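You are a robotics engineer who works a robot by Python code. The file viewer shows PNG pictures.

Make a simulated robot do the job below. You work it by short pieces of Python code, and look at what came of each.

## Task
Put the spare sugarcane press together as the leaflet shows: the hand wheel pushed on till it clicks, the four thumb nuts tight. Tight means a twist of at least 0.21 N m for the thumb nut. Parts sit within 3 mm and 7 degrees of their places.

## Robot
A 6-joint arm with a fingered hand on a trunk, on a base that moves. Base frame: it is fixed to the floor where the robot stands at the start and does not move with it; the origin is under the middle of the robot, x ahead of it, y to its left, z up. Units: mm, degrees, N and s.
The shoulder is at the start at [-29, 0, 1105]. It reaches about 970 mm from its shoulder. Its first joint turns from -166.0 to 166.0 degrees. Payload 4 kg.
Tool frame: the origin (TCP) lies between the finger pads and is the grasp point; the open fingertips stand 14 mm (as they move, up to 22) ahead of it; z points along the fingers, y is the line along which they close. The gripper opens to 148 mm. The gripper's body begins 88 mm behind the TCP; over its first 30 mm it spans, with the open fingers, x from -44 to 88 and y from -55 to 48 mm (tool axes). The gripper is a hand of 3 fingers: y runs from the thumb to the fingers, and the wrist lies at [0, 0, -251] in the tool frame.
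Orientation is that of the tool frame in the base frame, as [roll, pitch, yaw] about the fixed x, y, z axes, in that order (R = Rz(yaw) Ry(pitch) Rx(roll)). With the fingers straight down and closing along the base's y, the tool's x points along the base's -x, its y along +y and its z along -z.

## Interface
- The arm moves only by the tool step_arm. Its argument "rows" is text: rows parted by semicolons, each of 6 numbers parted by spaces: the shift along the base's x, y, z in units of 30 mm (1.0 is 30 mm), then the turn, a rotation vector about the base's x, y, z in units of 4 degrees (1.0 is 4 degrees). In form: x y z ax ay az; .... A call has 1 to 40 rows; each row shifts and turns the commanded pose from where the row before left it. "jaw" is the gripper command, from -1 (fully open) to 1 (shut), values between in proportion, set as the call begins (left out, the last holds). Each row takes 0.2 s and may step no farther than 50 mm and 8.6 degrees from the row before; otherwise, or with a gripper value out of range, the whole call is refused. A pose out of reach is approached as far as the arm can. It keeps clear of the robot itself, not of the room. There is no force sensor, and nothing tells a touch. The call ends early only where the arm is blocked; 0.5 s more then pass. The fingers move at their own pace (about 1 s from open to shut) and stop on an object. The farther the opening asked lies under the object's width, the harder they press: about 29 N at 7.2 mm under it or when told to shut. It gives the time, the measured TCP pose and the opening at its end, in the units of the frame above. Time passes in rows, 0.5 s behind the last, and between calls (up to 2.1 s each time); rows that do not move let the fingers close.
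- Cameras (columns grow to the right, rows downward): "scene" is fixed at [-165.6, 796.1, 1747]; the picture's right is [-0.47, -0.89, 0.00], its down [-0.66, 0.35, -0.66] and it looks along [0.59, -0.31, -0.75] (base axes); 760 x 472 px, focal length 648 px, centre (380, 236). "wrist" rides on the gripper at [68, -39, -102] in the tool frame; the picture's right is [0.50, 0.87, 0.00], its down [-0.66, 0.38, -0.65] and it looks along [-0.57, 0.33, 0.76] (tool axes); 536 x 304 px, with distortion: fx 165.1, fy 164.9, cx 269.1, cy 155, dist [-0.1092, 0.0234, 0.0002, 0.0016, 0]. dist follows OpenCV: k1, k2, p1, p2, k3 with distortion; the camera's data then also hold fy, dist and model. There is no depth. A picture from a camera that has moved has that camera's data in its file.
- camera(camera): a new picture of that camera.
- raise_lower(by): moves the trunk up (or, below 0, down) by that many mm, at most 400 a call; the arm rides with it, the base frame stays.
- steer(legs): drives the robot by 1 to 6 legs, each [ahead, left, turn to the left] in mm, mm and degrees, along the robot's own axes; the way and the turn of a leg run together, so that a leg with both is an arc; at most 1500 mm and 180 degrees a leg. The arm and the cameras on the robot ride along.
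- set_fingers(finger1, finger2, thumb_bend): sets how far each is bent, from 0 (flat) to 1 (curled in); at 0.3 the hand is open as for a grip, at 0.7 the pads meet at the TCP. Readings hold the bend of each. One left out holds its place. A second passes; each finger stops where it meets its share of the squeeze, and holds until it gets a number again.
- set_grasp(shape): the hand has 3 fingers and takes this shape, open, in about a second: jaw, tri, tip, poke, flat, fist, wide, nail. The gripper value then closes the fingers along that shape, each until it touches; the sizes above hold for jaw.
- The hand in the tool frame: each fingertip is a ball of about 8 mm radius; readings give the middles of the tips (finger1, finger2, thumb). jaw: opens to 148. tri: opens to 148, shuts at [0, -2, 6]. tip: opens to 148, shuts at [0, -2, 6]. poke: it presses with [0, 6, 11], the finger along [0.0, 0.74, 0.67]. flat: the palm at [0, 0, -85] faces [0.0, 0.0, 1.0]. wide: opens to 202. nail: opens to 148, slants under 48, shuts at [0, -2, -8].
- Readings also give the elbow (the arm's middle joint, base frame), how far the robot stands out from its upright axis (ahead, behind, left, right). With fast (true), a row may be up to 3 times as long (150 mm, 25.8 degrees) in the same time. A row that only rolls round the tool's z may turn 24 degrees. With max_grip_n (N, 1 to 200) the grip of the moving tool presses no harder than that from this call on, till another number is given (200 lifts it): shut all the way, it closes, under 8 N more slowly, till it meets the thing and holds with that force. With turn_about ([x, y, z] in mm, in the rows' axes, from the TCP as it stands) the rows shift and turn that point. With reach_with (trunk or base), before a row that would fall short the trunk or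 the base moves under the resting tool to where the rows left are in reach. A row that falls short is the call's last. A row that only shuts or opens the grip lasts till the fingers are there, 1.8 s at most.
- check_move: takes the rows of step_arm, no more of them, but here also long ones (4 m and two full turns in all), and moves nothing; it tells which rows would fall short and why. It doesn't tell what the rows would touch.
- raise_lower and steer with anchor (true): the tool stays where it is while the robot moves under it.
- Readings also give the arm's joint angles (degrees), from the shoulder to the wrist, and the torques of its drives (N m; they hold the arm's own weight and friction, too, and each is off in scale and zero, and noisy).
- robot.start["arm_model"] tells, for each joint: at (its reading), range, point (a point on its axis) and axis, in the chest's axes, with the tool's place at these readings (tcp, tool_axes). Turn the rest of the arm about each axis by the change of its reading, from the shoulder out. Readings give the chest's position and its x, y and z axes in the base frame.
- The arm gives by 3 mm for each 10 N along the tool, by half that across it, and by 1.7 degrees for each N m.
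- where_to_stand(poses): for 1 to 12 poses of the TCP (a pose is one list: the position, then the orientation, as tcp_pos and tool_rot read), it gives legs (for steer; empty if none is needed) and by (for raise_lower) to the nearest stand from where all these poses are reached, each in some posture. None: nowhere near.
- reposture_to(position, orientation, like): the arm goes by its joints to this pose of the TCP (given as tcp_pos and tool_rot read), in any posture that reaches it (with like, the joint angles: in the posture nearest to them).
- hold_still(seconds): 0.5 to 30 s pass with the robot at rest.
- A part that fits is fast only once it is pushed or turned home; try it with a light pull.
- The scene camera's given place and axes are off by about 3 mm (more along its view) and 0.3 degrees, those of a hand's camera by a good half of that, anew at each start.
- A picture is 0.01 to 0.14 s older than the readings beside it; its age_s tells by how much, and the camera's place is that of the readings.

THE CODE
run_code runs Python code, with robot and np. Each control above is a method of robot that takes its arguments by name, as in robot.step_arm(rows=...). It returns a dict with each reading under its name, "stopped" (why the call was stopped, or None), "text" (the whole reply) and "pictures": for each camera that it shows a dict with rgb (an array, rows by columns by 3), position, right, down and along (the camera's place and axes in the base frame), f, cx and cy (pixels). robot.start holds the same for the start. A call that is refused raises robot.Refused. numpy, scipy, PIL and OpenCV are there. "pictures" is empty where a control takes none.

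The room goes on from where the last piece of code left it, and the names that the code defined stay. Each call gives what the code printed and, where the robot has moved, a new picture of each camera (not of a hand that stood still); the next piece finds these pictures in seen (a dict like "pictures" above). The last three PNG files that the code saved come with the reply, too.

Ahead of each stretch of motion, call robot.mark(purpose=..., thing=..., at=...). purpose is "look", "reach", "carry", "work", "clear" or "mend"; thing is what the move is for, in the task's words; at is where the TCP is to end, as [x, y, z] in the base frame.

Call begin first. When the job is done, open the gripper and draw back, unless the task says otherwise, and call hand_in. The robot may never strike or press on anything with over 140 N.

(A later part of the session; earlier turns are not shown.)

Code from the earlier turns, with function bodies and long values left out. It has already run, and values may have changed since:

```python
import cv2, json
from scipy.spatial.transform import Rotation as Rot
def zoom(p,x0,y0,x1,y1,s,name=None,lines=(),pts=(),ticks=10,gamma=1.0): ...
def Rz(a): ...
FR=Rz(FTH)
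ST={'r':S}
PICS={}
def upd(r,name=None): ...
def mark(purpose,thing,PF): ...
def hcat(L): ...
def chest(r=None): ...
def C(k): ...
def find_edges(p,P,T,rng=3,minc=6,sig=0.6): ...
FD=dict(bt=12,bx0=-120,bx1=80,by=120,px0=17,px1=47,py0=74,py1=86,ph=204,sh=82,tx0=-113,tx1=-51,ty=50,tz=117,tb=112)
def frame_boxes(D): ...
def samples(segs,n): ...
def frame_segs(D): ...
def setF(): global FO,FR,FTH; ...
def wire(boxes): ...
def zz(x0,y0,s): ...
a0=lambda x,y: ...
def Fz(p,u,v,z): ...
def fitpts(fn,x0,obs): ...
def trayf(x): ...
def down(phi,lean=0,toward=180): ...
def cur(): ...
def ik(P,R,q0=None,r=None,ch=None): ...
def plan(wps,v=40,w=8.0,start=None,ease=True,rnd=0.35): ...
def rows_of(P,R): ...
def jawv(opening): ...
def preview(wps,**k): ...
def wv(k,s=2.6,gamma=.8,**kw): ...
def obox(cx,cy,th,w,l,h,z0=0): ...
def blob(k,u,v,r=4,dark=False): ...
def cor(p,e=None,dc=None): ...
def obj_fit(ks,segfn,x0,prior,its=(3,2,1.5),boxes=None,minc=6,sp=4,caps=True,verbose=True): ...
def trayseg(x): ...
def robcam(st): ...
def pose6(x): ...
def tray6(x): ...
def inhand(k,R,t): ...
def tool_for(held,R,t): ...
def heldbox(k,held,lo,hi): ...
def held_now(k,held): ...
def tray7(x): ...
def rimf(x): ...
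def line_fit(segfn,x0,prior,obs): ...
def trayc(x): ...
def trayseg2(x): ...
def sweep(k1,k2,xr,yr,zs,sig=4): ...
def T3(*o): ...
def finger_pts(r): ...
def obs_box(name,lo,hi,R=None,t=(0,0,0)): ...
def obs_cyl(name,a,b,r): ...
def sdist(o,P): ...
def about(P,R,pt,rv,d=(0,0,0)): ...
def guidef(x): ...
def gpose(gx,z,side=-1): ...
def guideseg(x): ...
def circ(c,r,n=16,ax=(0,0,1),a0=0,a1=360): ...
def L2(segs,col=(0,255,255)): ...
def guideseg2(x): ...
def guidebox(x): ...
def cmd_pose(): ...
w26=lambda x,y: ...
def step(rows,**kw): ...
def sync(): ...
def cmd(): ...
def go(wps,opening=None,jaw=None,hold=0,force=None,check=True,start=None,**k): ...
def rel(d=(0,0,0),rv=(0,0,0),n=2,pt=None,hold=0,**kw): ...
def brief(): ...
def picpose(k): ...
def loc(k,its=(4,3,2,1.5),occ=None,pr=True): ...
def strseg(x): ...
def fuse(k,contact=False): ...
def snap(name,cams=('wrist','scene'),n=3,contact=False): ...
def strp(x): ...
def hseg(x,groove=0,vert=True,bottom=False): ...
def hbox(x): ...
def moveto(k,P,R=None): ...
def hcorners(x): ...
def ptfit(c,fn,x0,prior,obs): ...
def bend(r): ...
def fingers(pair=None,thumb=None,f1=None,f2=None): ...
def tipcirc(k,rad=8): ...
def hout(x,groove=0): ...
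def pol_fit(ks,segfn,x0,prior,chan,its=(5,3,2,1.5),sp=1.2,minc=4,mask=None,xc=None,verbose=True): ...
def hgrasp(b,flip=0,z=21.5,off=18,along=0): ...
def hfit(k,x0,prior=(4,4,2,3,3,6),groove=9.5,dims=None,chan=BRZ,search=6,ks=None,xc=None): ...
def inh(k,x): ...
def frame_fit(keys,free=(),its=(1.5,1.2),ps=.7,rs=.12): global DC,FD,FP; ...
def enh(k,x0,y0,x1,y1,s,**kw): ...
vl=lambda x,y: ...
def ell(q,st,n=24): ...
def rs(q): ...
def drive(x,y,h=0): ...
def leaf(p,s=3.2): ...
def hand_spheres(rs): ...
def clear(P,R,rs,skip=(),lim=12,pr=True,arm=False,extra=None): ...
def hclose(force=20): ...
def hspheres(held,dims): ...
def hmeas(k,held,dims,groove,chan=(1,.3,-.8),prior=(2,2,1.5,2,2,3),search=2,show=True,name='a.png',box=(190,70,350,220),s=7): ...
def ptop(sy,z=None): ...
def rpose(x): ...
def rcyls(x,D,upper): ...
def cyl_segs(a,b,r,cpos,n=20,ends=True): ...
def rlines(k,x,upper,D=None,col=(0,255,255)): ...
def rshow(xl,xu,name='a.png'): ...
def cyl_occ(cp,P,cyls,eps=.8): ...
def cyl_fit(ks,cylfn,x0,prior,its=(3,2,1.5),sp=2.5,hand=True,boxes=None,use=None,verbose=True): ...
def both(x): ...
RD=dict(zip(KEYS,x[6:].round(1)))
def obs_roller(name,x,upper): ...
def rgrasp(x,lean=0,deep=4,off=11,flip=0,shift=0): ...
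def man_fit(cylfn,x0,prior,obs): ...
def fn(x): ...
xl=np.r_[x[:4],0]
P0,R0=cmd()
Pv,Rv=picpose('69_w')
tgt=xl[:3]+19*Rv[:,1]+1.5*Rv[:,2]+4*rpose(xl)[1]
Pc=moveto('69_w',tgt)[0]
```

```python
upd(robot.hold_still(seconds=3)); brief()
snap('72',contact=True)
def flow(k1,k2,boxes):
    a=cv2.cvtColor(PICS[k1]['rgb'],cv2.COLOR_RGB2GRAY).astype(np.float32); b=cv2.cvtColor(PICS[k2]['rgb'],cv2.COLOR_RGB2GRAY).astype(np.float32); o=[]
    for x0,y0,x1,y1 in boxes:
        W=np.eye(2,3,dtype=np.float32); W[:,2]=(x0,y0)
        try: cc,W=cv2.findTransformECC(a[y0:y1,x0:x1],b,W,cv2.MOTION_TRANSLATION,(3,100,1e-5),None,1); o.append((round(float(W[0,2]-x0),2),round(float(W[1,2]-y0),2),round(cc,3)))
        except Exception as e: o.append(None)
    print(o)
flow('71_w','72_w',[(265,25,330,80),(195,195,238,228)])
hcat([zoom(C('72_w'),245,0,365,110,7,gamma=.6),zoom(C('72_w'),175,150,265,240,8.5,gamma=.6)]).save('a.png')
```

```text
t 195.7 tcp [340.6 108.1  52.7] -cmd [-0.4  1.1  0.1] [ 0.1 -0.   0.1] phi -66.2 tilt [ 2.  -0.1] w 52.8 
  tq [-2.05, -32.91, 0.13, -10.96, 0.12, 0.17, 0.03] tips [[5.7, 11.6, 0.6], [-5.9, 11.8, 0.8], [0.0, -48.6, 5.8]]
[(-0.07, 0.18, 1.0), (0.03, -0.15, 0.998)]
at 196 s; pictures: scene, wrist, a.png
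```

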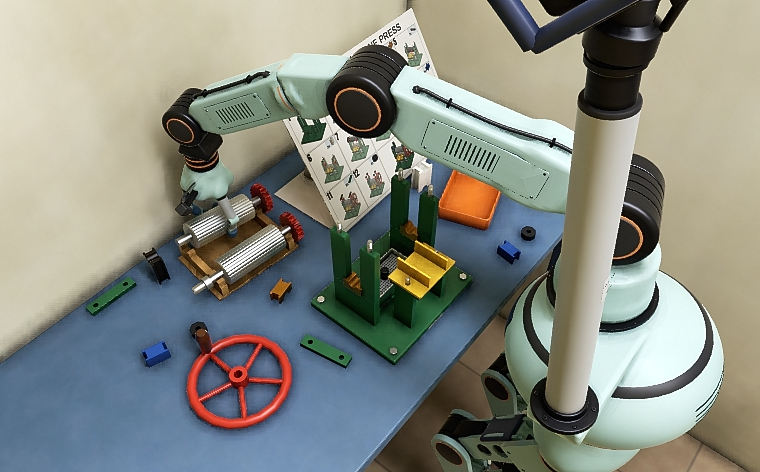

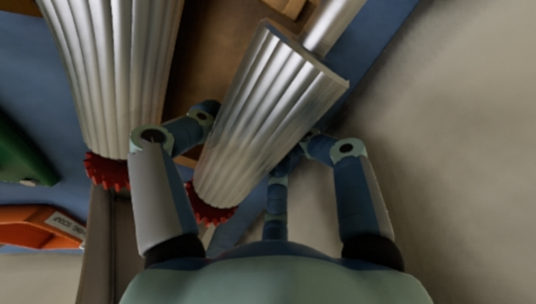

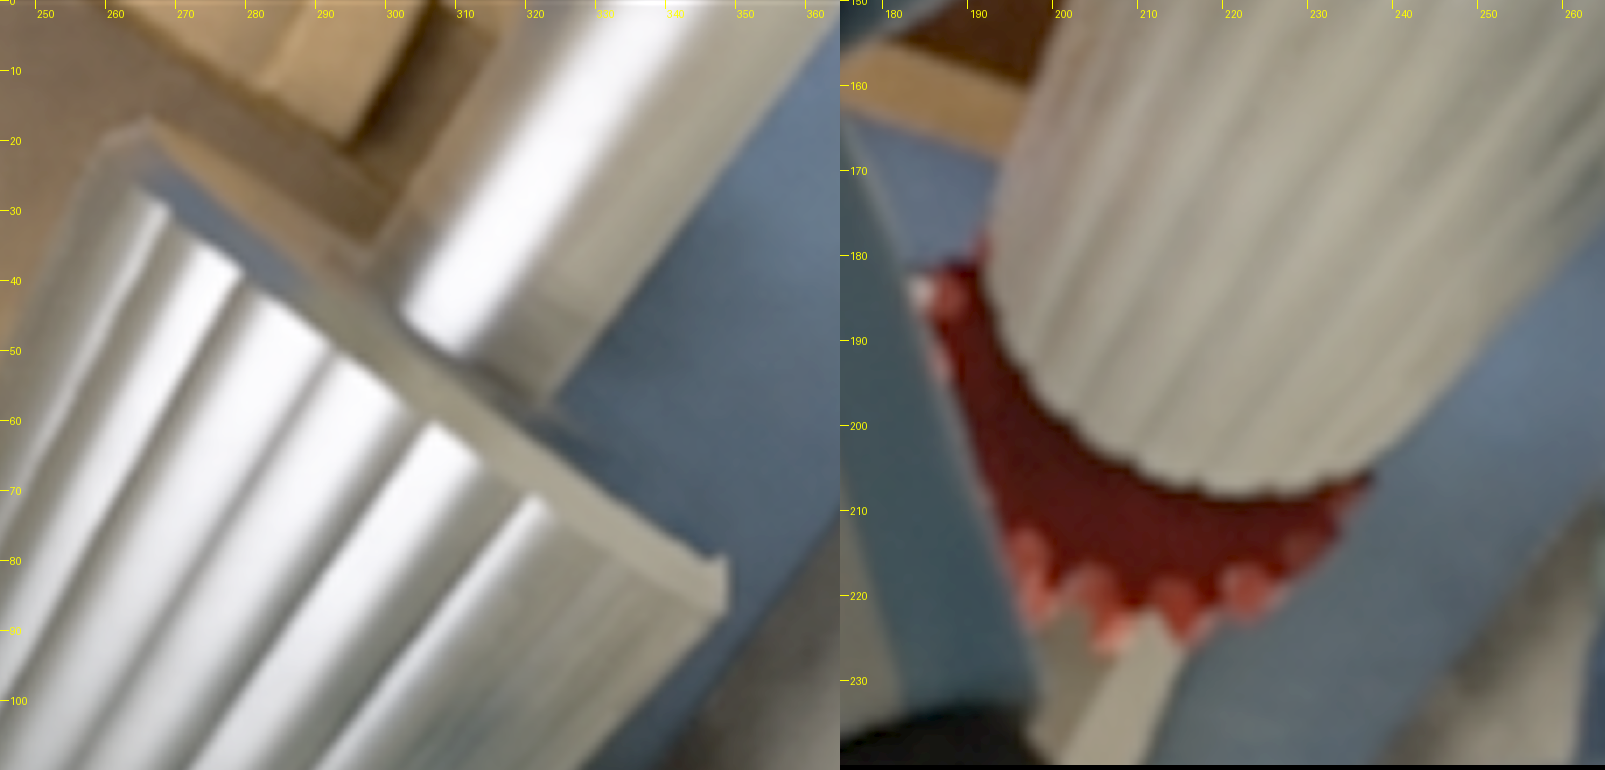

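```python
k='72_w'
obs=[(k,0,'s',[(259,21),(250,38),(200,152),(195,167),(346,90),(329,108),(263,178),(243,199)]),(k,0,'a',[(269,30),(279,39),(292,50),(302,58),(314,67),(324,73),(275,22),(290,33),(330,66),(344,78)]),(k,0,'b',[(196,193),(208,204),(222,208.3),(234,206.5)]),(k,3,'s',[(358,6),(340,33),(325,55),(300,32),(316,8)])]
x=man_fit(lambda x:rcyls(x,RD,False),np.r_[xl[:2],52,xl[3],-2],[5,5,5,4,4],obs)
def rR(x): 
    c,d=rpose(x); s=np.cross([0,0,1],d); s/=np.linalg.norm(s); return np.c_[d,s,np.cross(d,s)]
heldR=inhand(k,rR(x),x[:3]); print(heldR[1],heldR[0][:,0].round(3)*100)
zoom(C('72_s'),165,165,315,310,7,'b.png',gamma=.8,lines=rlines('72_s',x,False))
def rspheres(held,upper):
    Q=[];r=[]
    for a,b,rr in rcyls(np.zeros(5),RD,upper):
        n=max(2,int(np.linalg.norm(b-a)/6))
        for p in np.linspace(a,b,n):
            if rr<10: Q.append(p); r.append(rr)
            else: Q+=list(circ(p,rr-1,16,ax=(1,0,0))[:-1]); r+=[1]*16
    return np.array(Q)@held[0].T+held[1],np.array(r,float)
def rplace(held,c,roll,yaw=90,pitch=0):
    x=np.r_[c,yaw,pitch]; return tool_for(held,rR(x)@Rot.from_euler('x',roll,degrees=True).as_matrix(),c)
obs_roller('rL',None,False)
for roll in(15,25,35):
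    Pp,Rp=rplace(heldR,np.array([0,0,102.]),roll); print(roll,Pp,Rp[:,2]); clear([Pp],[Rp],(14,14,48),lim=20,extra=rspheres(heldR,False)); clear([Pp],[Rp],(22,22,60),lim=20)
```

```text
fit [322.79 111.78  55.8  -96.55  -4.76]
[-1.2 -0.4  0.8  0.2 -0.1 -0.2  0.1  0.1 -0.3 -0.   0.4  0.6  0.7 -0.1  1.7  0.7 -0.5  0.4  0.   0.   0.4  0.7 -1.8 -0.5  0.6  0.  -0.6]
[  2.3 -18.8  -3.5] [-99.7  -0.9   8.1]
15 [-19.    2.4 104.4] [-0.3  0.1 -1. ]
clear: [('postRB', -9.2, 'cam', 0), ('lowR', -8.4, 'held', 0), ('lowL', -5.0, 'held', 0), ('postLB', 6.3, 'held', 0), ('postLF', 6.3, 'held', 0), ('postRF', 6.3, 'held', 0), ('wallL', 6.3, 'held', 0), ('wallR', 6.3, 'held', 0), ('studRB', 9.5, 'cam', 0), ('gwR', 10.0, 'f1p', 0), ('gwL', 10.5, 'f2p', 0), ('guide', 11.9, 'f2d', 0), ('shelf', 14.4, 'f2d', 0), ('knob', 14.6, 'held', 0)]
clear: [('postRB', -9.2, 'cam', 0), ('gwR', 7.8, 'f1m', 0), ('guide', 7.9, 'f2d', 0), ('gwL', 7.9, 'f2d', 0), ('studRB', 9.5, 'cam', 0), ('shelf', 10.4, 'f2d', 0), ('legL', 19.3, 'f2d', 0)]
25 [-18.3   2.4 107.6] [-0.5  0.1 -0.9]
clear: [('lowR', -8.4, 'held', 0), ('lowL', -5.0, 'held', 0), ('postRB', 4.6, 'cam', 0), ('postLB', 6.3, 'held', 0), ('postLF', 6.3, 'held', 0), ('postRF', 6.3, 'held', 0), ('wallL', 6.3, 'held', 0), ('wallR', 6.3, 'held', 0), ('guide', 11.4, 'f2d', 0), ('gwL', 12.0, 'f2d', 0), ('shelf', 12.7, 'f2d', 0), ('knob', 13.5, 'thd', 0), ('gwR', 14.1, 'f1d', 0), ('studRB', 19.3, 'body', 0)]
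clear: [('postRB', 4.6, 'cam', 0), ('guide', 7.3, 'f2d', 0), ('gwL', 7.3, 'f2d', 0), ('gwR', 8.0, 'f1d', 0), ('shelf', 8.8, 'f1d', 0), ('knob', 19.1, 'thd', 0), ('tray', 19.2, 'thd', 0), ('studRB', 19.3, 'body', 0), ('legL', 19.6, 'f2d', 0)]
35 [-17.    2.4 110.7] [-0.6  0.1 -0.8]
clear: [('lowR', -8.4, 'held', 0), ('lowL', -5.0, 'held', 0), ('postLB', 6.3, 'held', 0), ('postLF', 6.3, 'held', 0), ('postRB', 6.3, 'held', 0), ('postRF', 6.3, 'held', 0), ('wallL', 6.3, 'held', 0), ('wallR', 6.3, 'held', 0), ('knob', 7.7, 'thd', 0), ('guide', 9.5, 'f1d', 0), ('gwL', 10.3, 'f2d', 0), ('shelf', 11.7, 'f1d', 0), ('gwR', 12.5, 'f1d', 0)]
clear: [('guide', 5.5, 'f1d', 0), ('gwL', 5.9, 'f2d', 0), ('gwR', 6.1, 'f1d', 0), ('shelf', 8.0, 'f1d', 0), ('knob', 11.8, 'thd', 0), ('tray', 13.3, 'thd', 0), ('postRB', 16.6, 'cam', 0)]
at 196 s; pictures: b.png
```

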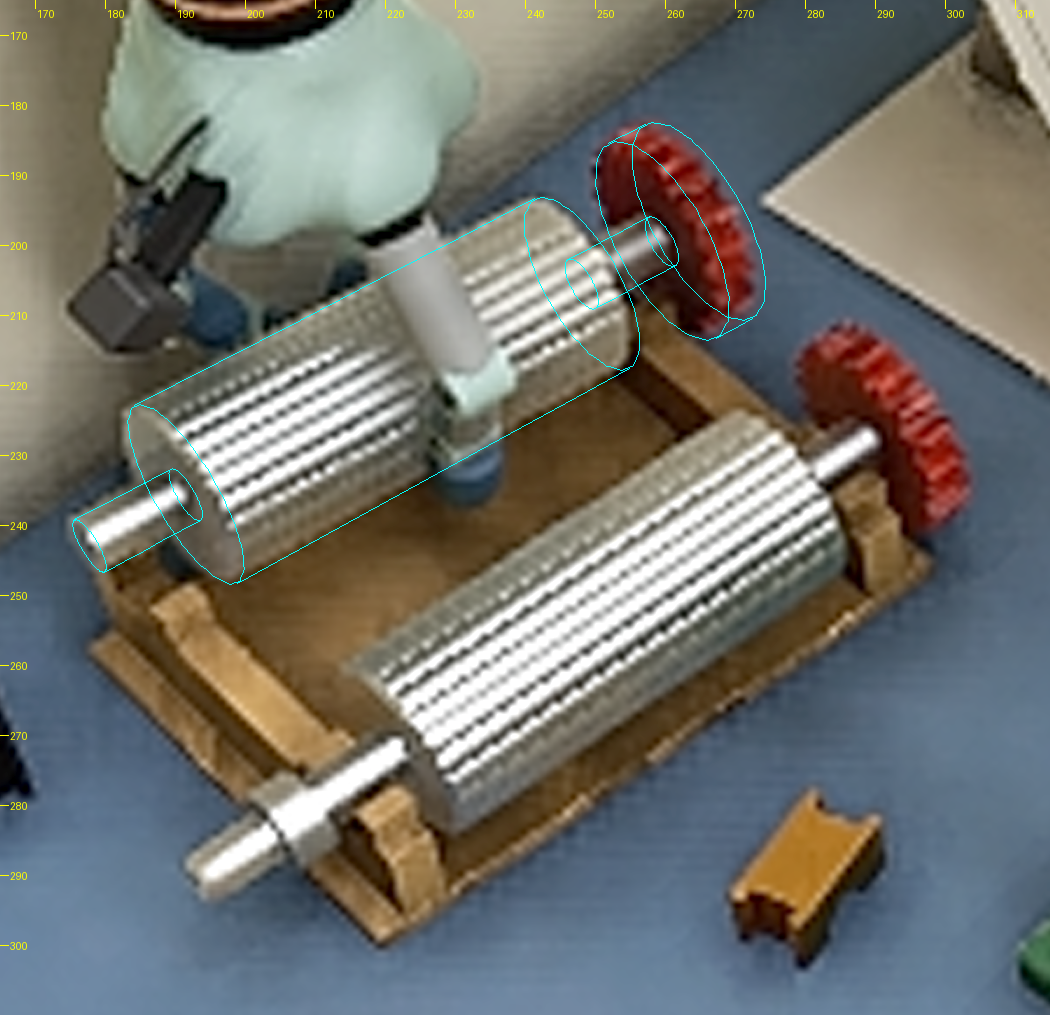

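```python
def rpath(held,L):
    return [rplace(held,np.array(c,float),roll,yaw,pitch)+(v,) for c,roll,yaw,pitch,v in L]
# roll of the present pose
Pv,Rv=picpose('72_w'); 
wps=rpath(heldR,[((320,111,110),0,-96,-3,18),((280,105,200),0,-65,0,22),((200,85,270),3,-15,0,22),((90,35,290),14,45,0,22),((0,0,285),31,90,0,20),((0,0,228),31,90,0,14)])
P,R=plan(wps,start=cmd(),w=7.5,rnd=.4); clear(P[3:],R[3:],(14,14,48),lim=25,extra=rspheres(heldR,False),arm=True,skip=('cradle',)); preview(wps,start=cmd(),w=7.5,rnd=.4)
print(robot.check_move(rows='; '.join(rows_of(P,R)[:40]))['text'])
Pp,Rp=rplace(heldR,np.array([0,0,102.]),31); preview(wps+[(Pp,Rp)],start=cmd(),w=7.5)
```

```text
clear: [('postLB', 6.4, 'held', 32), ('postRB', 6.4, 'held', 32), ('postLF', 6.6, 'held', 32), ('postRF', 6.6, 'held', 32), ('studLF', 9.1, 'held', 31), ('studLB', 9.1, 'held', 32), ('studRB', 9.9, 'held', 31), ('studRF', 10.0, 'held', 32)]
35 rows; qmin [ -22.5    7.     0.    49.2   -8.5   52.4 -171.9] qmax [-11.3  61.8   0.  114.1  16.5  81.8  27.4] end [ -12.2   15.1    0.   114.1   10.1   74.  -171.9] err 0.0
every row is in reach
fingertips at the last pose, as now bent (base frame): [[451.0, 426.0, 1001.0], [447.0, 436.0, 1001.0], [493.0, 450.0, 964.0]]
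38 rows; qmin [ -22.5    7.1    0.    49.2   -8.5   52.4 -175.7] qmax [-11.3  61.8   0.  116.2  16.5  81.7  27.4] end [ -11.7   30.2    0.   116.1   11.3   57.3 -175.7] err 0.0
at 196 s; pictures: scene, wrist
```

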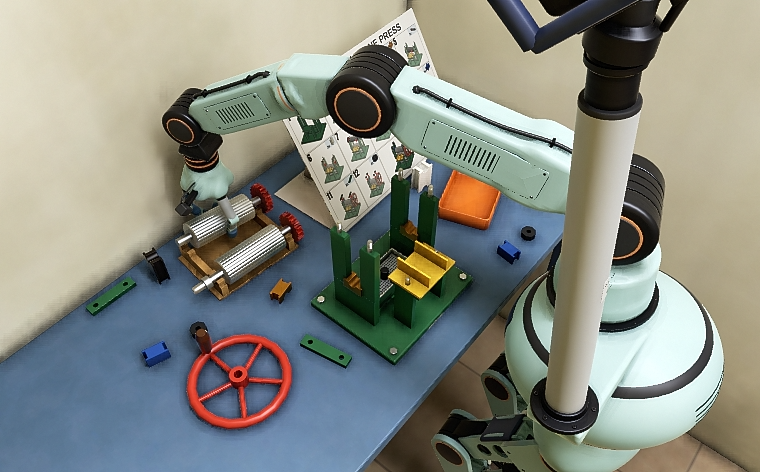

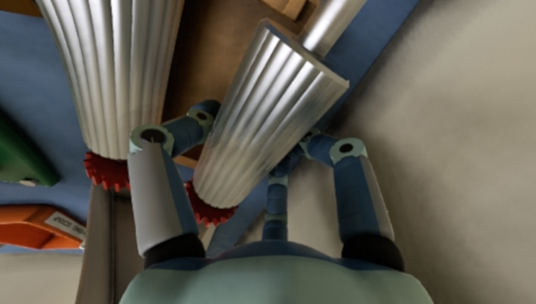

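```python
def chk(wps,start=None,v=60,w=10):
    P,R=plan(wps,start=start or cmd(),v=v,w=w,ease=False); t=robot.check_move(rows='; '.join(rows_of(P,R)[:40]))['text']; print(len(P)-1,t)
W=[w[:2] for w in wps]
for dy in(0,3,6):
    Pp,Rp=rplace(heldR,np.array([0,0,100.]),31,90+dy); chk(W+[(Pp,Rp)])
print(robot.start['arm_model'])
```

```text
24 would fall short: row 24 (row 24: joint 6 at its end (1 is at the shoulder); short by 47.0 mm and 1.0 degrees; the last pose is in reach with the trunk moved by -100.0 mm; with reach_with the robot looks for a place from which the rows are in reach)
fingertips at the last pose, as now bent (base frame): [[452.0, 426.0, 873.0], [447.0, 436.0, 873.0], [493.0, 450.0, 835.0]]
24 would fall short: row 23, 24 (row 23: joint 6 at its end (1 is at the shoulder); short by 20.0 mm and 1.0 degrees; the last pose is in reach with the trunk moved by -150.0 mm; with reach_with the robot looks for a place from which the rows are in reach)
fingertips at the last pose, as now bent (base frame): [[452.0, 425.0, 873.0], [447.0, 435.0, 873.0], [492.0, 451.0, 835.0]]
24 would fall short: row 23, 24 (row 23: joint 6 at its end (1 is at the shoulder); short by 30.0 mm and 2.0 degrees; the last pose is in reach with the trunk moved by -200.0 mm; with reach_with the robot looks for a place from which the rows are in reach)
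fingertips at the last pose, as now bent (base frame): [[453.0, 424.0, 873.0], [448.0, 433.0, 873.0], [492.0, 452.0, 835.0]]
{'at': [8.65, 1.19, 0.0, 101.28, 1.38, 69.01, -99.05], 'range': [[-164.0, 164.0], [-84.0, 118.0], [0.0, 0.0], [2.0, 147.0], [-164.0, 164.0], [-115.0, 115.0], [-172.0, 172.0]], 'point': [[30.0, 0.0, -167.5], [30.0, 0.0, 0.0], [32.3, -0.4, 112.3], [75.3, -6.9, 373.5], [190.2, -24.4, 386.8], [417.0, -58.9, 336.0], [427.5, -58.9, 266.8]], 'axis': [[0.0, 0.0, -1.0], [0.1504, 0.9886, 0.0], [0.0, 0.0, 0.0], [0.1504, 0.9886, 0.0], [0.9653, -0.1468, -0.216], [0.1555, 0.9876, 0.0236], [0.1499, 0.0, -0.9887]], 'slides': [False, False, False, False, False, False, False], 'tcp': [454.6, -58.9, 88.1], 'tool_axes': [[-0.9887, 0.0, -0.1499], [0.0, 1.0, 0.0], [0.1499, 0.0, -0.9887]]}
at 196 s; pictures: scene, wrist
```

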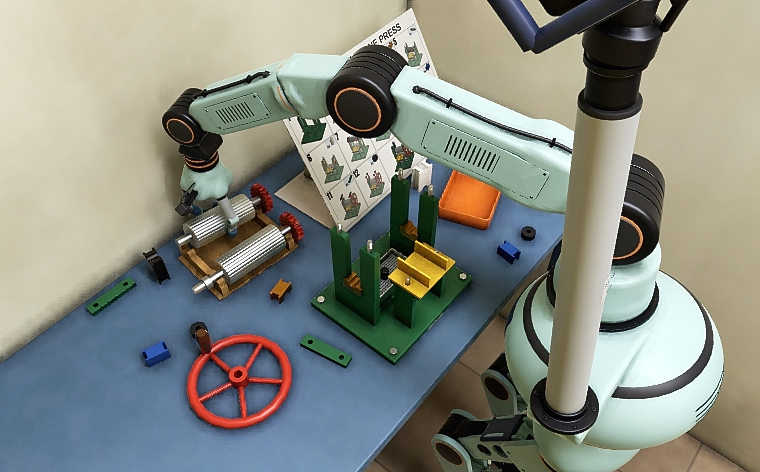

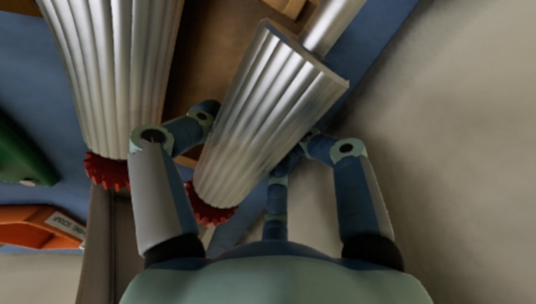

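```python
def ch_at(dx=0,dy=0,dz=0,dh=0):
    c,Cm=chest(); r=ST['r']; o=np.r_[r['robot x, y, heading'][:2],0]; return Rz(dh)@(c-o)+o+FR@[dx,dy,dz],Rz(dh)@Cm
q0=np.array([-11.7,30.2,0,116.1,11.3,57.3,-170])
for dy,dz in((0,0),(-50,0),(-100,0),(-150,0),(0,-100),(0,-150),(-60,-60)):
    for roll in(26,31):
        Pp,Rp=rplace(heldR,np.array([0,0,101.]),roll); print(dy,dz,roll,ik(Pp,Rp,q0,ch=ch_at(0,dy,dz))[0],end=' | ')
    print()
```

```text
0 0 26 [ -12.2   27.5    0.   119.9   11.2   51.1 -175.7] | 0 0 31 [ -11.6   30.3    0.   116.1   11.3   57.1 -175.8] | 
-50 0 26 [ -18.6   28.9    0.   117.3   13.6   51.6 -171. ] | -50 0 31 [ -17.8   31.6    0.   113.5   14.1   57.7 -171.4] | 
-100 0 26 [ -24.6   30.8    0.   113.5   15.6   52.5 -166.3] | -100 0 31 [ -23.5   33.5    0.   109.8   16.4   58.6 -167. ] | 
-150 0 26 [ -30.    33.2    0.   108.7   17.1   53.9 -161.5] | -150 0 31 [ -28.8   35.9    0.   105.    18.3   59.9 -162.6] | 
0 -100 26 [ -12.7   14.8    0.   118.5    9.8   64.9 -172.4] | 0 -100 31 [ -12.    18.     0.   115.1   10.3   70.2 -172.7] | 
0 -150 26 [ -12.9    9.6    0.   116.1    9.4   72.4 -170.8] | 0 -150 31 [ -12.3   12.8    0.   113.    10.    77.3 -171.2] | 
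-60 -60 26 [ -20.2   21.6    0.   116.3   12.9   59.4 -167.5] | -60 -60 31 [ -19.3   24.6    0.   112.8   13.7   65.  -168.2] |
at 196 s; pictures: none, as the robot has not moved
```

```python
wps=rpath(heldR,[((320,111,110),0,-96,-4,18),((280,108,195),0,-62,-4,22),((205,105,265),3,-10,-3,22),((150,102,285),8,35,-2,22)])
P,R=plan(wps,start=cmd(),w=7,rnd=.4); clear(P[3:],R[3:],(14,14,48),lim=25,extra=rspheres(heldR,False),arm=True,skip=('cradle',))
go(wps,w=7,rnd=.4); brief(); snap('73',cams=('wrist',),contact=True)
flow('72_w','73_w',[(275,35,325,80),(200,195,235,222)])
```

```text
clear: []
t 201.1 tcp [141.6 119.5 283.7] -cmd [ 0.6  0.5 -1.3] [ 0.1  0.2 -0.1] phi 64.3 tilt [-3.7  9.8] w 52.4 
  tq [-1.43, -22.01, 0.14, -11.18, 0.61, -0.13, -0.02] tips [[5.7, 11.6, 0.6], [-5.9, 11.8, 0.8], [0.0, -48.6, 5.8]]
[(-12.16, -2.52, 0.568), None]
at 201 s; pictures: scene, wrist
```

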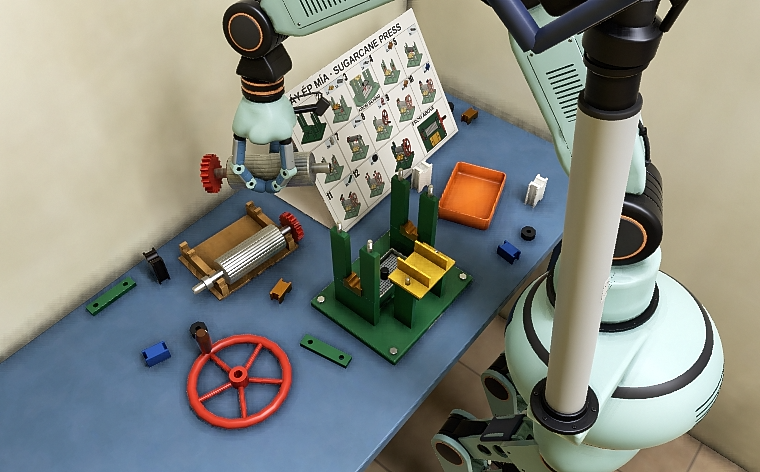

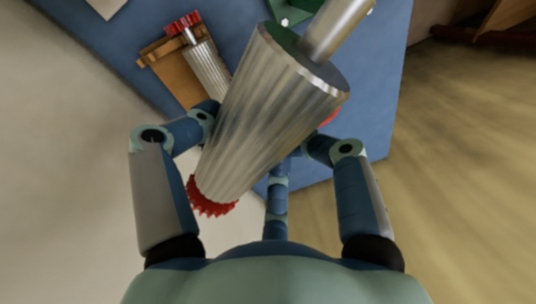

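```python
snap('73',contact=True)
hcat([zoom(C('73_w'),245,0,385,125,6.4,gamma=.6),zoom(C('73_w'),175,145,265,235,8.5,gamma=.6)]).save('a.png')
```

```text
at 201 s; pictures: a.png
```

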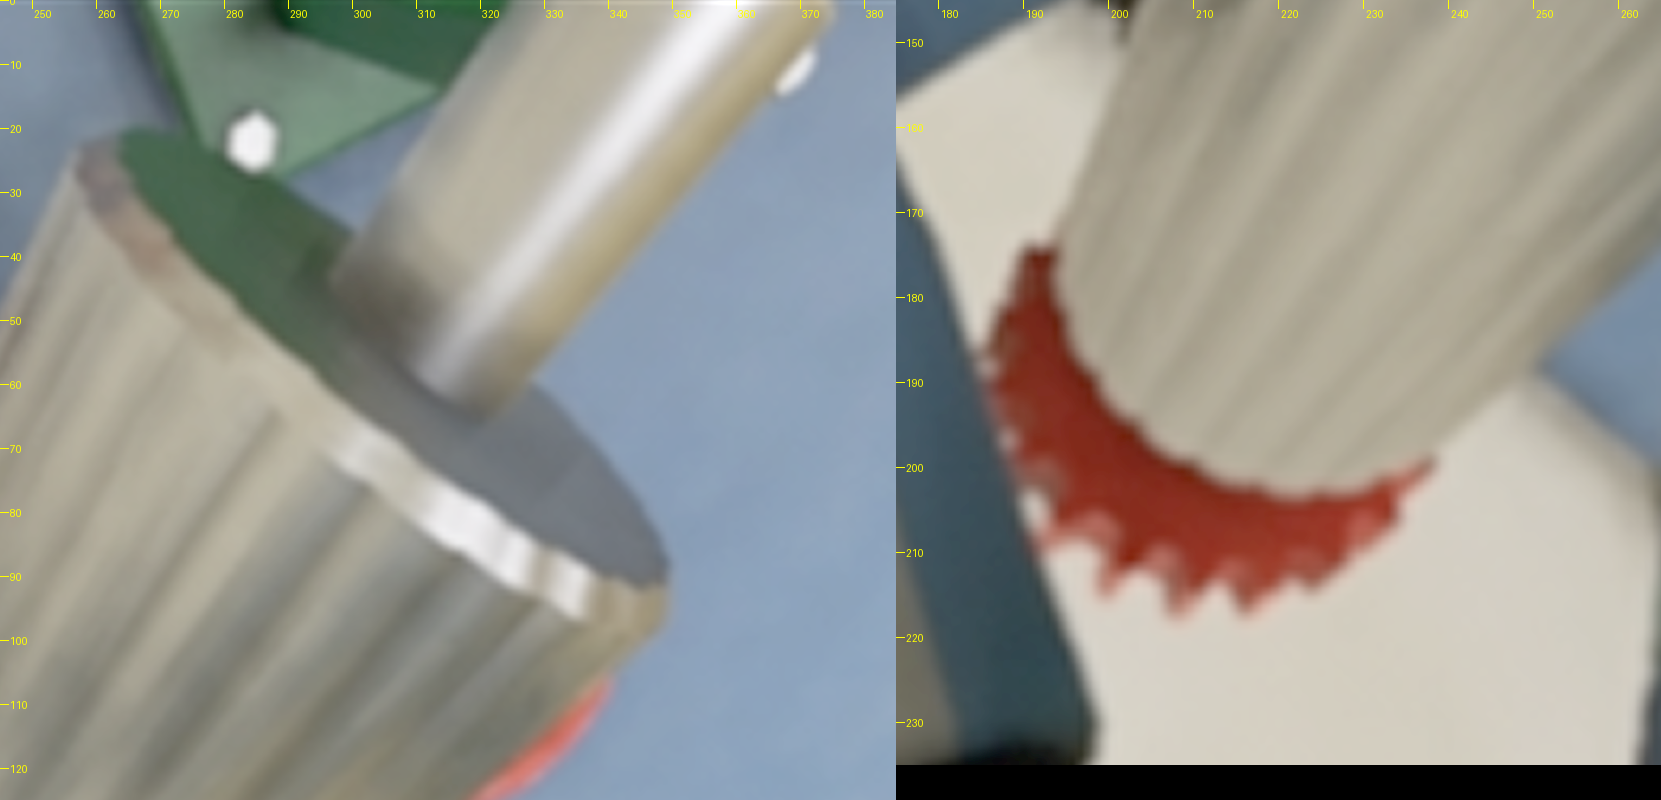

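```python
def rcyls2(x,upper=False):
    c,d=rpose(x); L=rcyls(x,RD,upper); return [(c-(RD['Lb']-2)*d,c+(RD['Lb']-2)*d,RD['Rb'])]+L[1:]+[(c-RD['Lb']*d,c+RD['Lb']*d,RD['Rb']-2)]
def rnow(k,held):
    P,Rt=picpose(k); d=Rt@held[0][:,0]; return np.r_[P+Rt@held[1],np.degrees(np.arctan2(d[1],d[0])),np.degrees(np.arcsin(d[2]))]
def rheld(k,x,old):
    Rh,th=inhand(k,rR(x),x[:3]); d=Rh[:,0]; d0=old[0][:,0]; ax=np.cross(d0,d); M=Rot.from_rotvec(ax/max(np.linalg.norm(ax),1e-9)*np.arcsin(np.linalg.norm(ax))).as_matrix(); print('in hand',th,'axis',d*100); return M@old[0],th
k='73_w'
obs=[(k,0,'s',[(256,25),(246,46),(203,148),(196,166),(347,99),(340,106),(261,177),(245,192)]),(k,4,'a',[(264,24),(275,39),(296,61),(320,81),(340,91),(349,88),(338,69),(330,61),(298,35),(275,22)]),(k,0,'b',[(196,185),(206,198),(221,203.5),(231,202)]),(k,3,'s',[(322,2),(300,38),(362,16),(330,57)])]
x0=rnow(k,heldR); print(x0); x=man_fit(rcyls2,x0+[0,0,0,0,-5],[5,5,5,4,10],obs); h2=rheld(k,x,heldR)
zoom(C('73_s'),185,110,345,220,7,'b.png',gamma=.8,lines=rlines('73_s',x,False))
```

```text
[150.5 103.  284.1  35.   -2.1]
fit [150.22 102.49 284.78  35.46  -6.95]
[-0.3 -0.2 -0.7 -0.7 -0.2  0.1 -1.  -0.7 -1.  -1.1  0.4  1.5  0.3 -0.3  0.7  0.5  0.1  0.1  0.   0.9  0.8  0.1  1.2 -0.1 -0.8  0.5]
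in hand [  2.8 -18.9  -4.2] axis [-98.6  -1.5  16.5]
at 201 s; pictures: b.png
```

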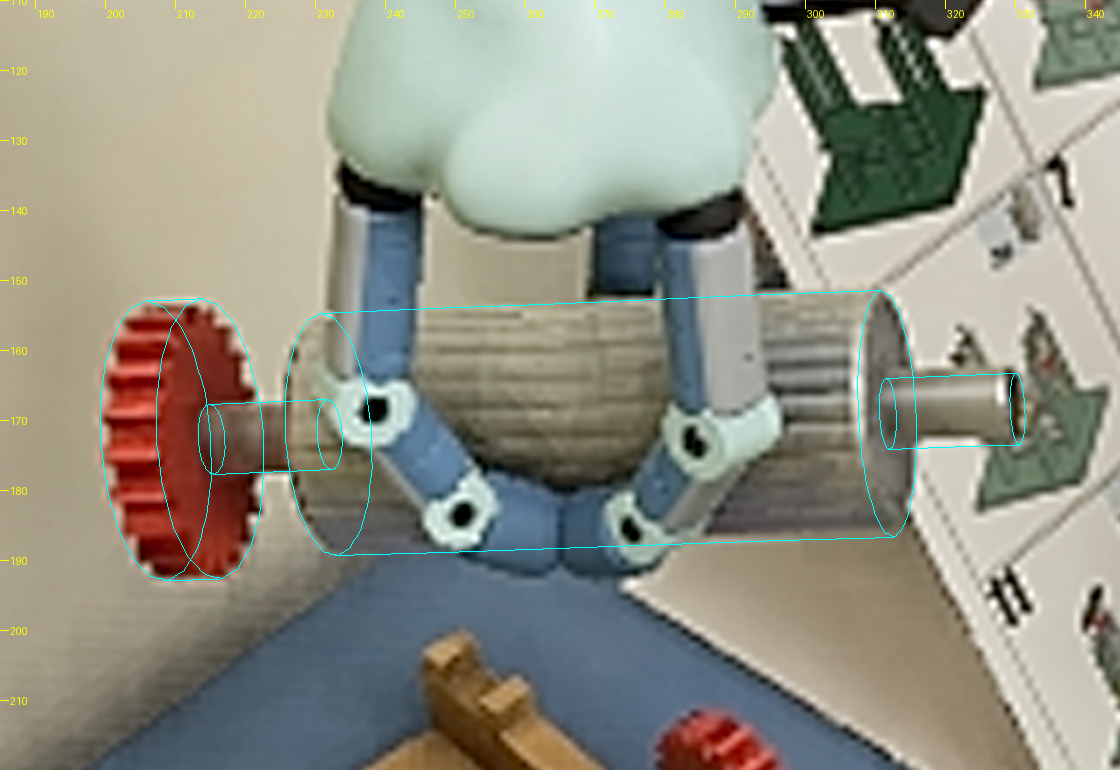

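```python
heldR=h2
drive(-288,-215); brief(); snap('74',contact=True)
x=rnow('74_w',heldR); print(x)
hcat([zoom(C(k),170,0,385,235,3.6,gamma=.7,lines=rlines(k,rnow(k,heldR),False)) for k in('73_w','74_w')]).save('a.png')
```

```text
t 202.5 stop None tcpF [140.1  10.3 284.3] rot [169.7, 2.8, -123.5] w 52.4 bend [0.71, 0.7, 0.48] 
 tips [[5.7, 11.6, 0.6], [-5.9, 11.8, 0.8], [0.0, -48.6, 5.8]] 
 q [-22.6, 16.6, 0.0, 95.3, 8.4, 60.0, -106.3] tq [-2.5, -21.99, 0.13, -11.16, 0.68, -0.15, 0.0] 
 robotF [-288.1 -212.6] -0.2 chestF [-347.8 -215.9  350.8] [-256.0, 61.0] [500.0, 289.0, 330.0, 260.0]
t 202.5 tcp [140.1  10.3 284.3] -cmd [-1.5 -2.3 -0.2] [0. 0. 0.] phi 63.9 tilt [-3.5 10. ] w 52.4 
  tq [-2.5, -21.99, 0.13, -11.16, 0.68, -0.15, 0.0] tips [[5.7, 11.6, 0.6], [-5.9, 11.8, 0.8], [0.0, -48.6, 5.8]]
[150.4  -7.  285.1  34.9  -6.8]
at 202 s; pictures: scene, wrist, a.png
```

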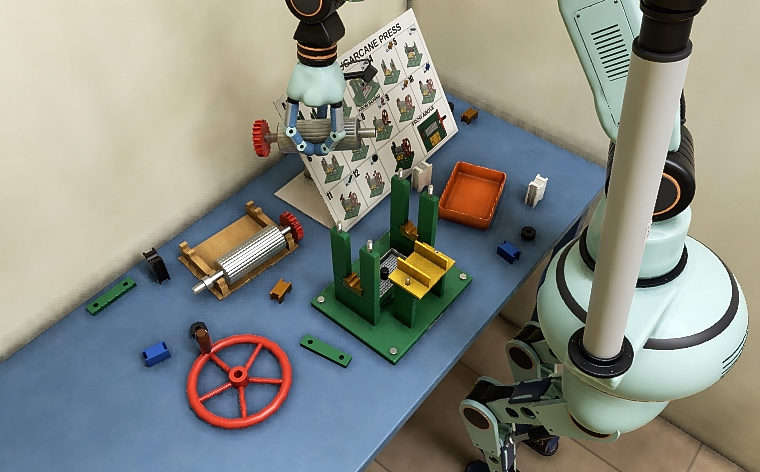

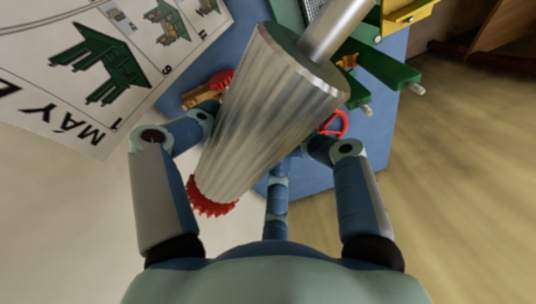

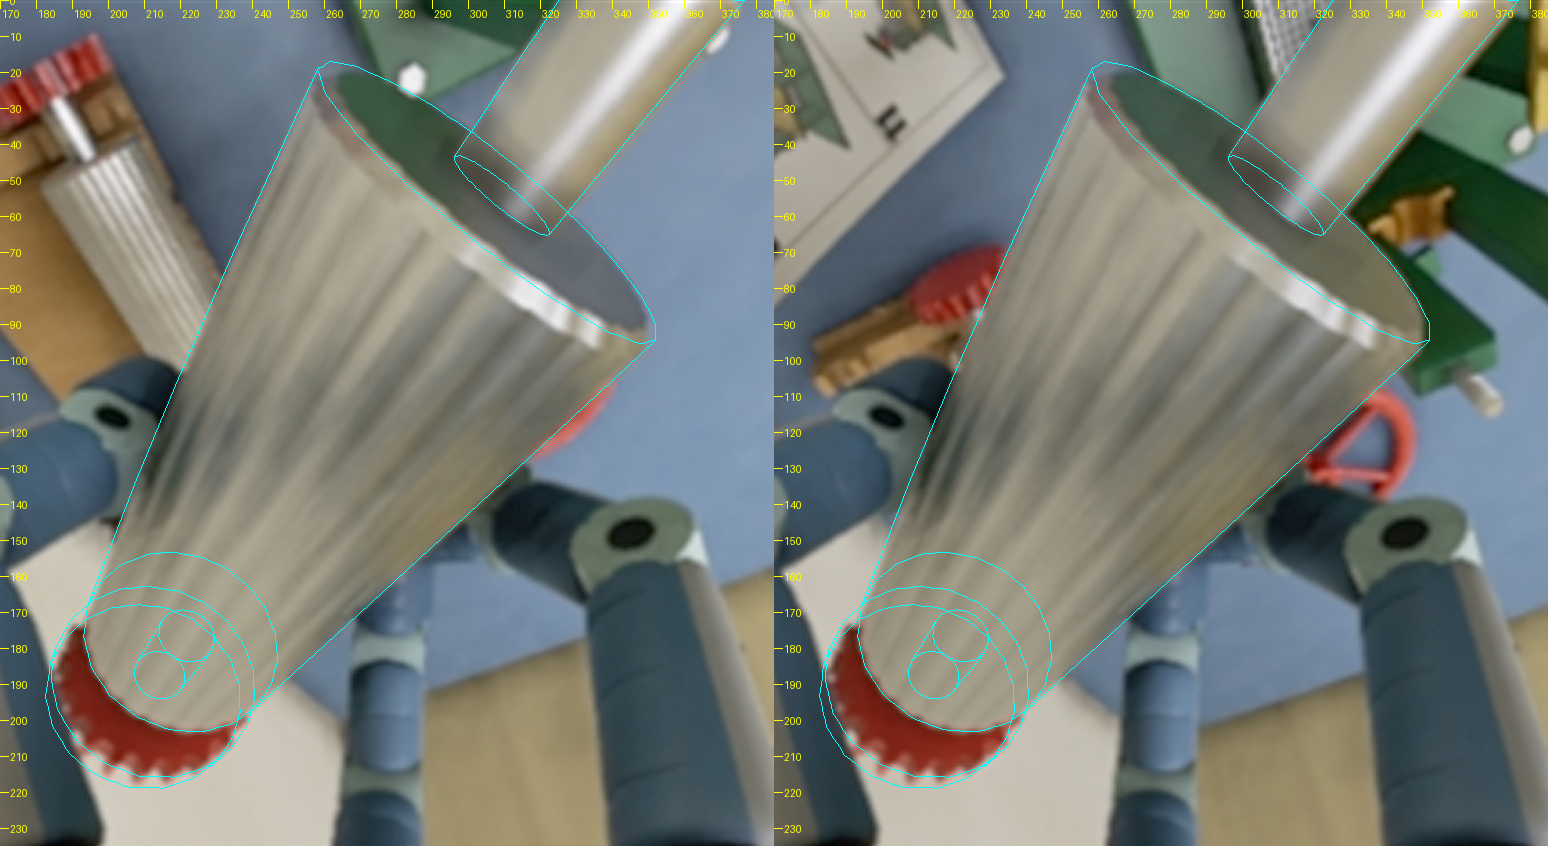

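```python
for pitch in(0,-3,-5):
    Pp,Rp=rplace(heldR,np.array([0,1,102.]),31,90,pitch); print(pitch,ik(Pp,Rp,q0)[0]); clear([Pp],[Rp],(14,14,48),lim=12,extra=rspheres(heldR,False),skip=('lowL','lowR'))
wps=rpath(heldR,[((85,-3,288),18,64,-5,20),((0,1,282),31,90,-3,18),((0,1,250),31,90,-3,12)])
P,R=plan(wps,start=cmd(),w=6,rnd=.4); clear(P,R,(14,14,48),lim=25,extra=rspheres(heldR,False),arm=True); preview(wps,start=cmd(),w=6)
go(wps,w=6,rnd=.4); brief(); snap('75',contact=True)
def roccl(k,held):
    x=rnow(k,held); c,d=rpose(x); return x
k='75_w'; x=rnow(k,heldR); print(x)
wv(k,name='a.png',lines=rlines(k,x,False)+wire(frame_boxes(FD)))
```

```text
0 [ -22.5   33.1    0.   110.9   21.4   57.2 -171.5]
clear: [('postLB', 5.3, 'held', 0), ('postLF', 5.3, 'held', 0), ('wallL', 5.3, 'held', 0), ('postRB', 7.3, 'held', 0), ('postRF', 7.3, 'held', 0), ('wallR', 7.3, 'held', 0), ('guide', 9.9, 'f2d', 0), ('knob', 10.0, 'thd', 0), ('gwL', 10.1, 'f2d', 0), ('shelf', 11.4, 'f1d', 0)]
-3 [ -23.8   33.4    0.   110.    18.8   57.8 -167.2]
clear: [('postLF', 4.3, 'held', 0), ('postLB', 4.6, 'held', 0), ('wallL', 5.9, 'held', 0), ('wallR', 6.1, 'held', 0), ('postRB', 6.3, 'held', 0), ('postRF', 6.5, 'held', 0), ('knob', 9.6, 'thd', 0), ('guide', 10.1, 'f1d', 0), ('gwL', 10.6, 'f2d', 0), ('shelf', 11.3, 'f1d', 0)]
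-5 [ -24.6   33.6    0.   109.4   17.2   58.3 -164.3]
clear: [('postLF', 3.7, 'held', 0), ('postLB', 4.0, 'held', 0), ('wallL', 4.7, 'held', 0), ('wallR', 5.3, 'held', 0), ('postRB', 5.7, 'held', 0), ('postRF', 5.9, 'held', 0), ('knob', 9.4, 'thd', 0), ('guide', 9.9, 'f1d', 0), ('gwL', 10.9, 'f2d', 0), ('shelf', 11.2, 'f1d', 0)]
clear: [('studLB', 10.0, 'held', 15), ('studLF', 10.6, 'held', 15), ('postLB', 13.4, 'held', 15), ('postLF', 14.0, 'held', 15), ('studRF', 14.1, 'held', 15), ('studRB', 14.6, 'held', 15), ('postRB', 24.0, 'held', 15), ('postRF', 24.6, 'held', 15)]
15 rows; qmin [ -25.1   13.6    0.    95.2    8.4   59.7 -160. ] qmax [ -21.9   17.2    0.   107.    16.8   79.7 -106.1] end [ -25.    17.2    0.   107.    16.8   75.8 -160. ] err 0.0
t 206.1 tcp [-20.6   4.  255.8] -cmd [-2.7 -0.5 -1.2] [-0.5  0.1  0.1] phi 112.2 tilt [-31.    6.4] w 52.6 
  tq [-1.88, -19.69, 0.23, -8.15, 1.16, 1.9, -0.03] tips [[5.8, 12.0, 1.2], [-5.9, 11.8, 0.8], [0.6, -48.7, 5.2]]
[ -1.5   0.5 249.1  90.1  -3.5]
at 206 s; pictures: scene, wrist, a.png
```

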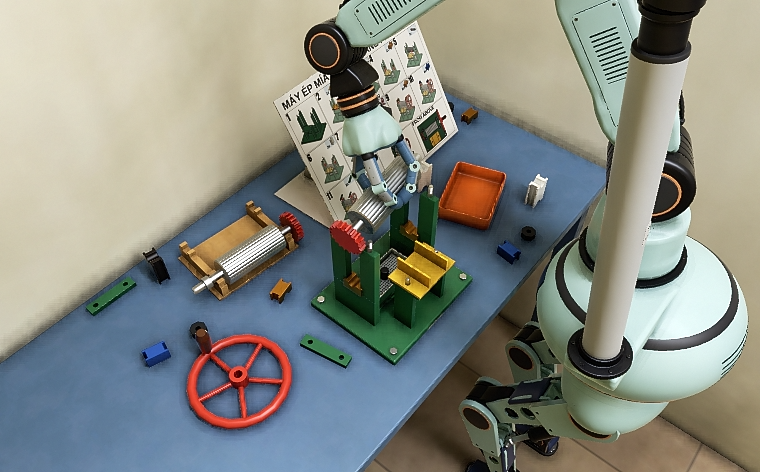

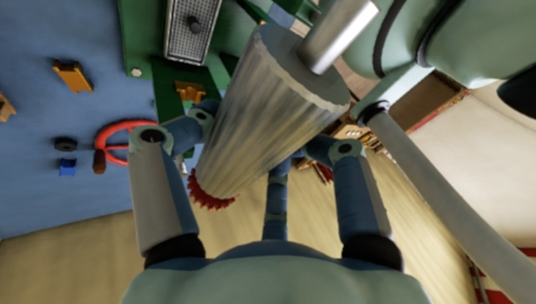

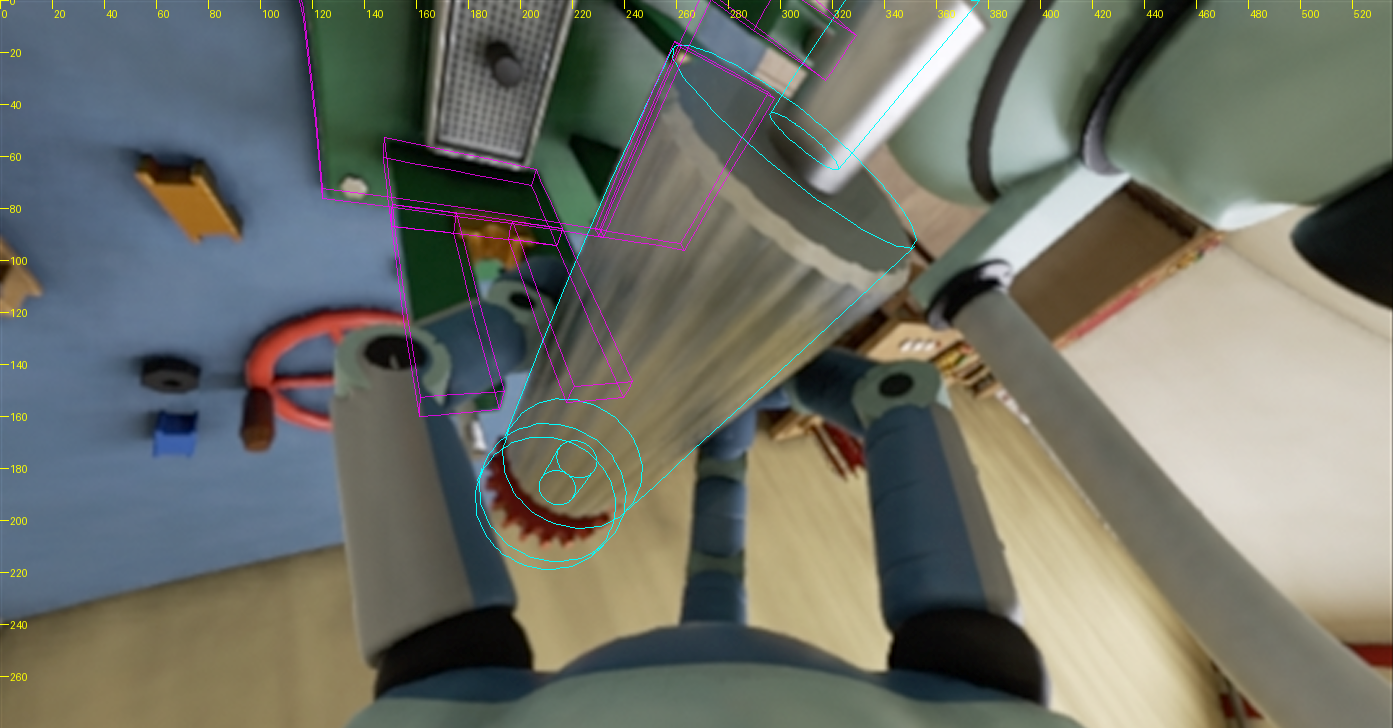

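```python
hcat([zoom(C('75_w'),245,0,385,125,6.4,gamma=.6),zoom(C('75_w'),175,145,265,235,8.5,gamma=.6)]).save('a.png')
zoom(C('75_s'),315,140,465,275,8,'b.png',gamma=.8)
```

```text
at 206 s; pictures: a.png, b.png
```

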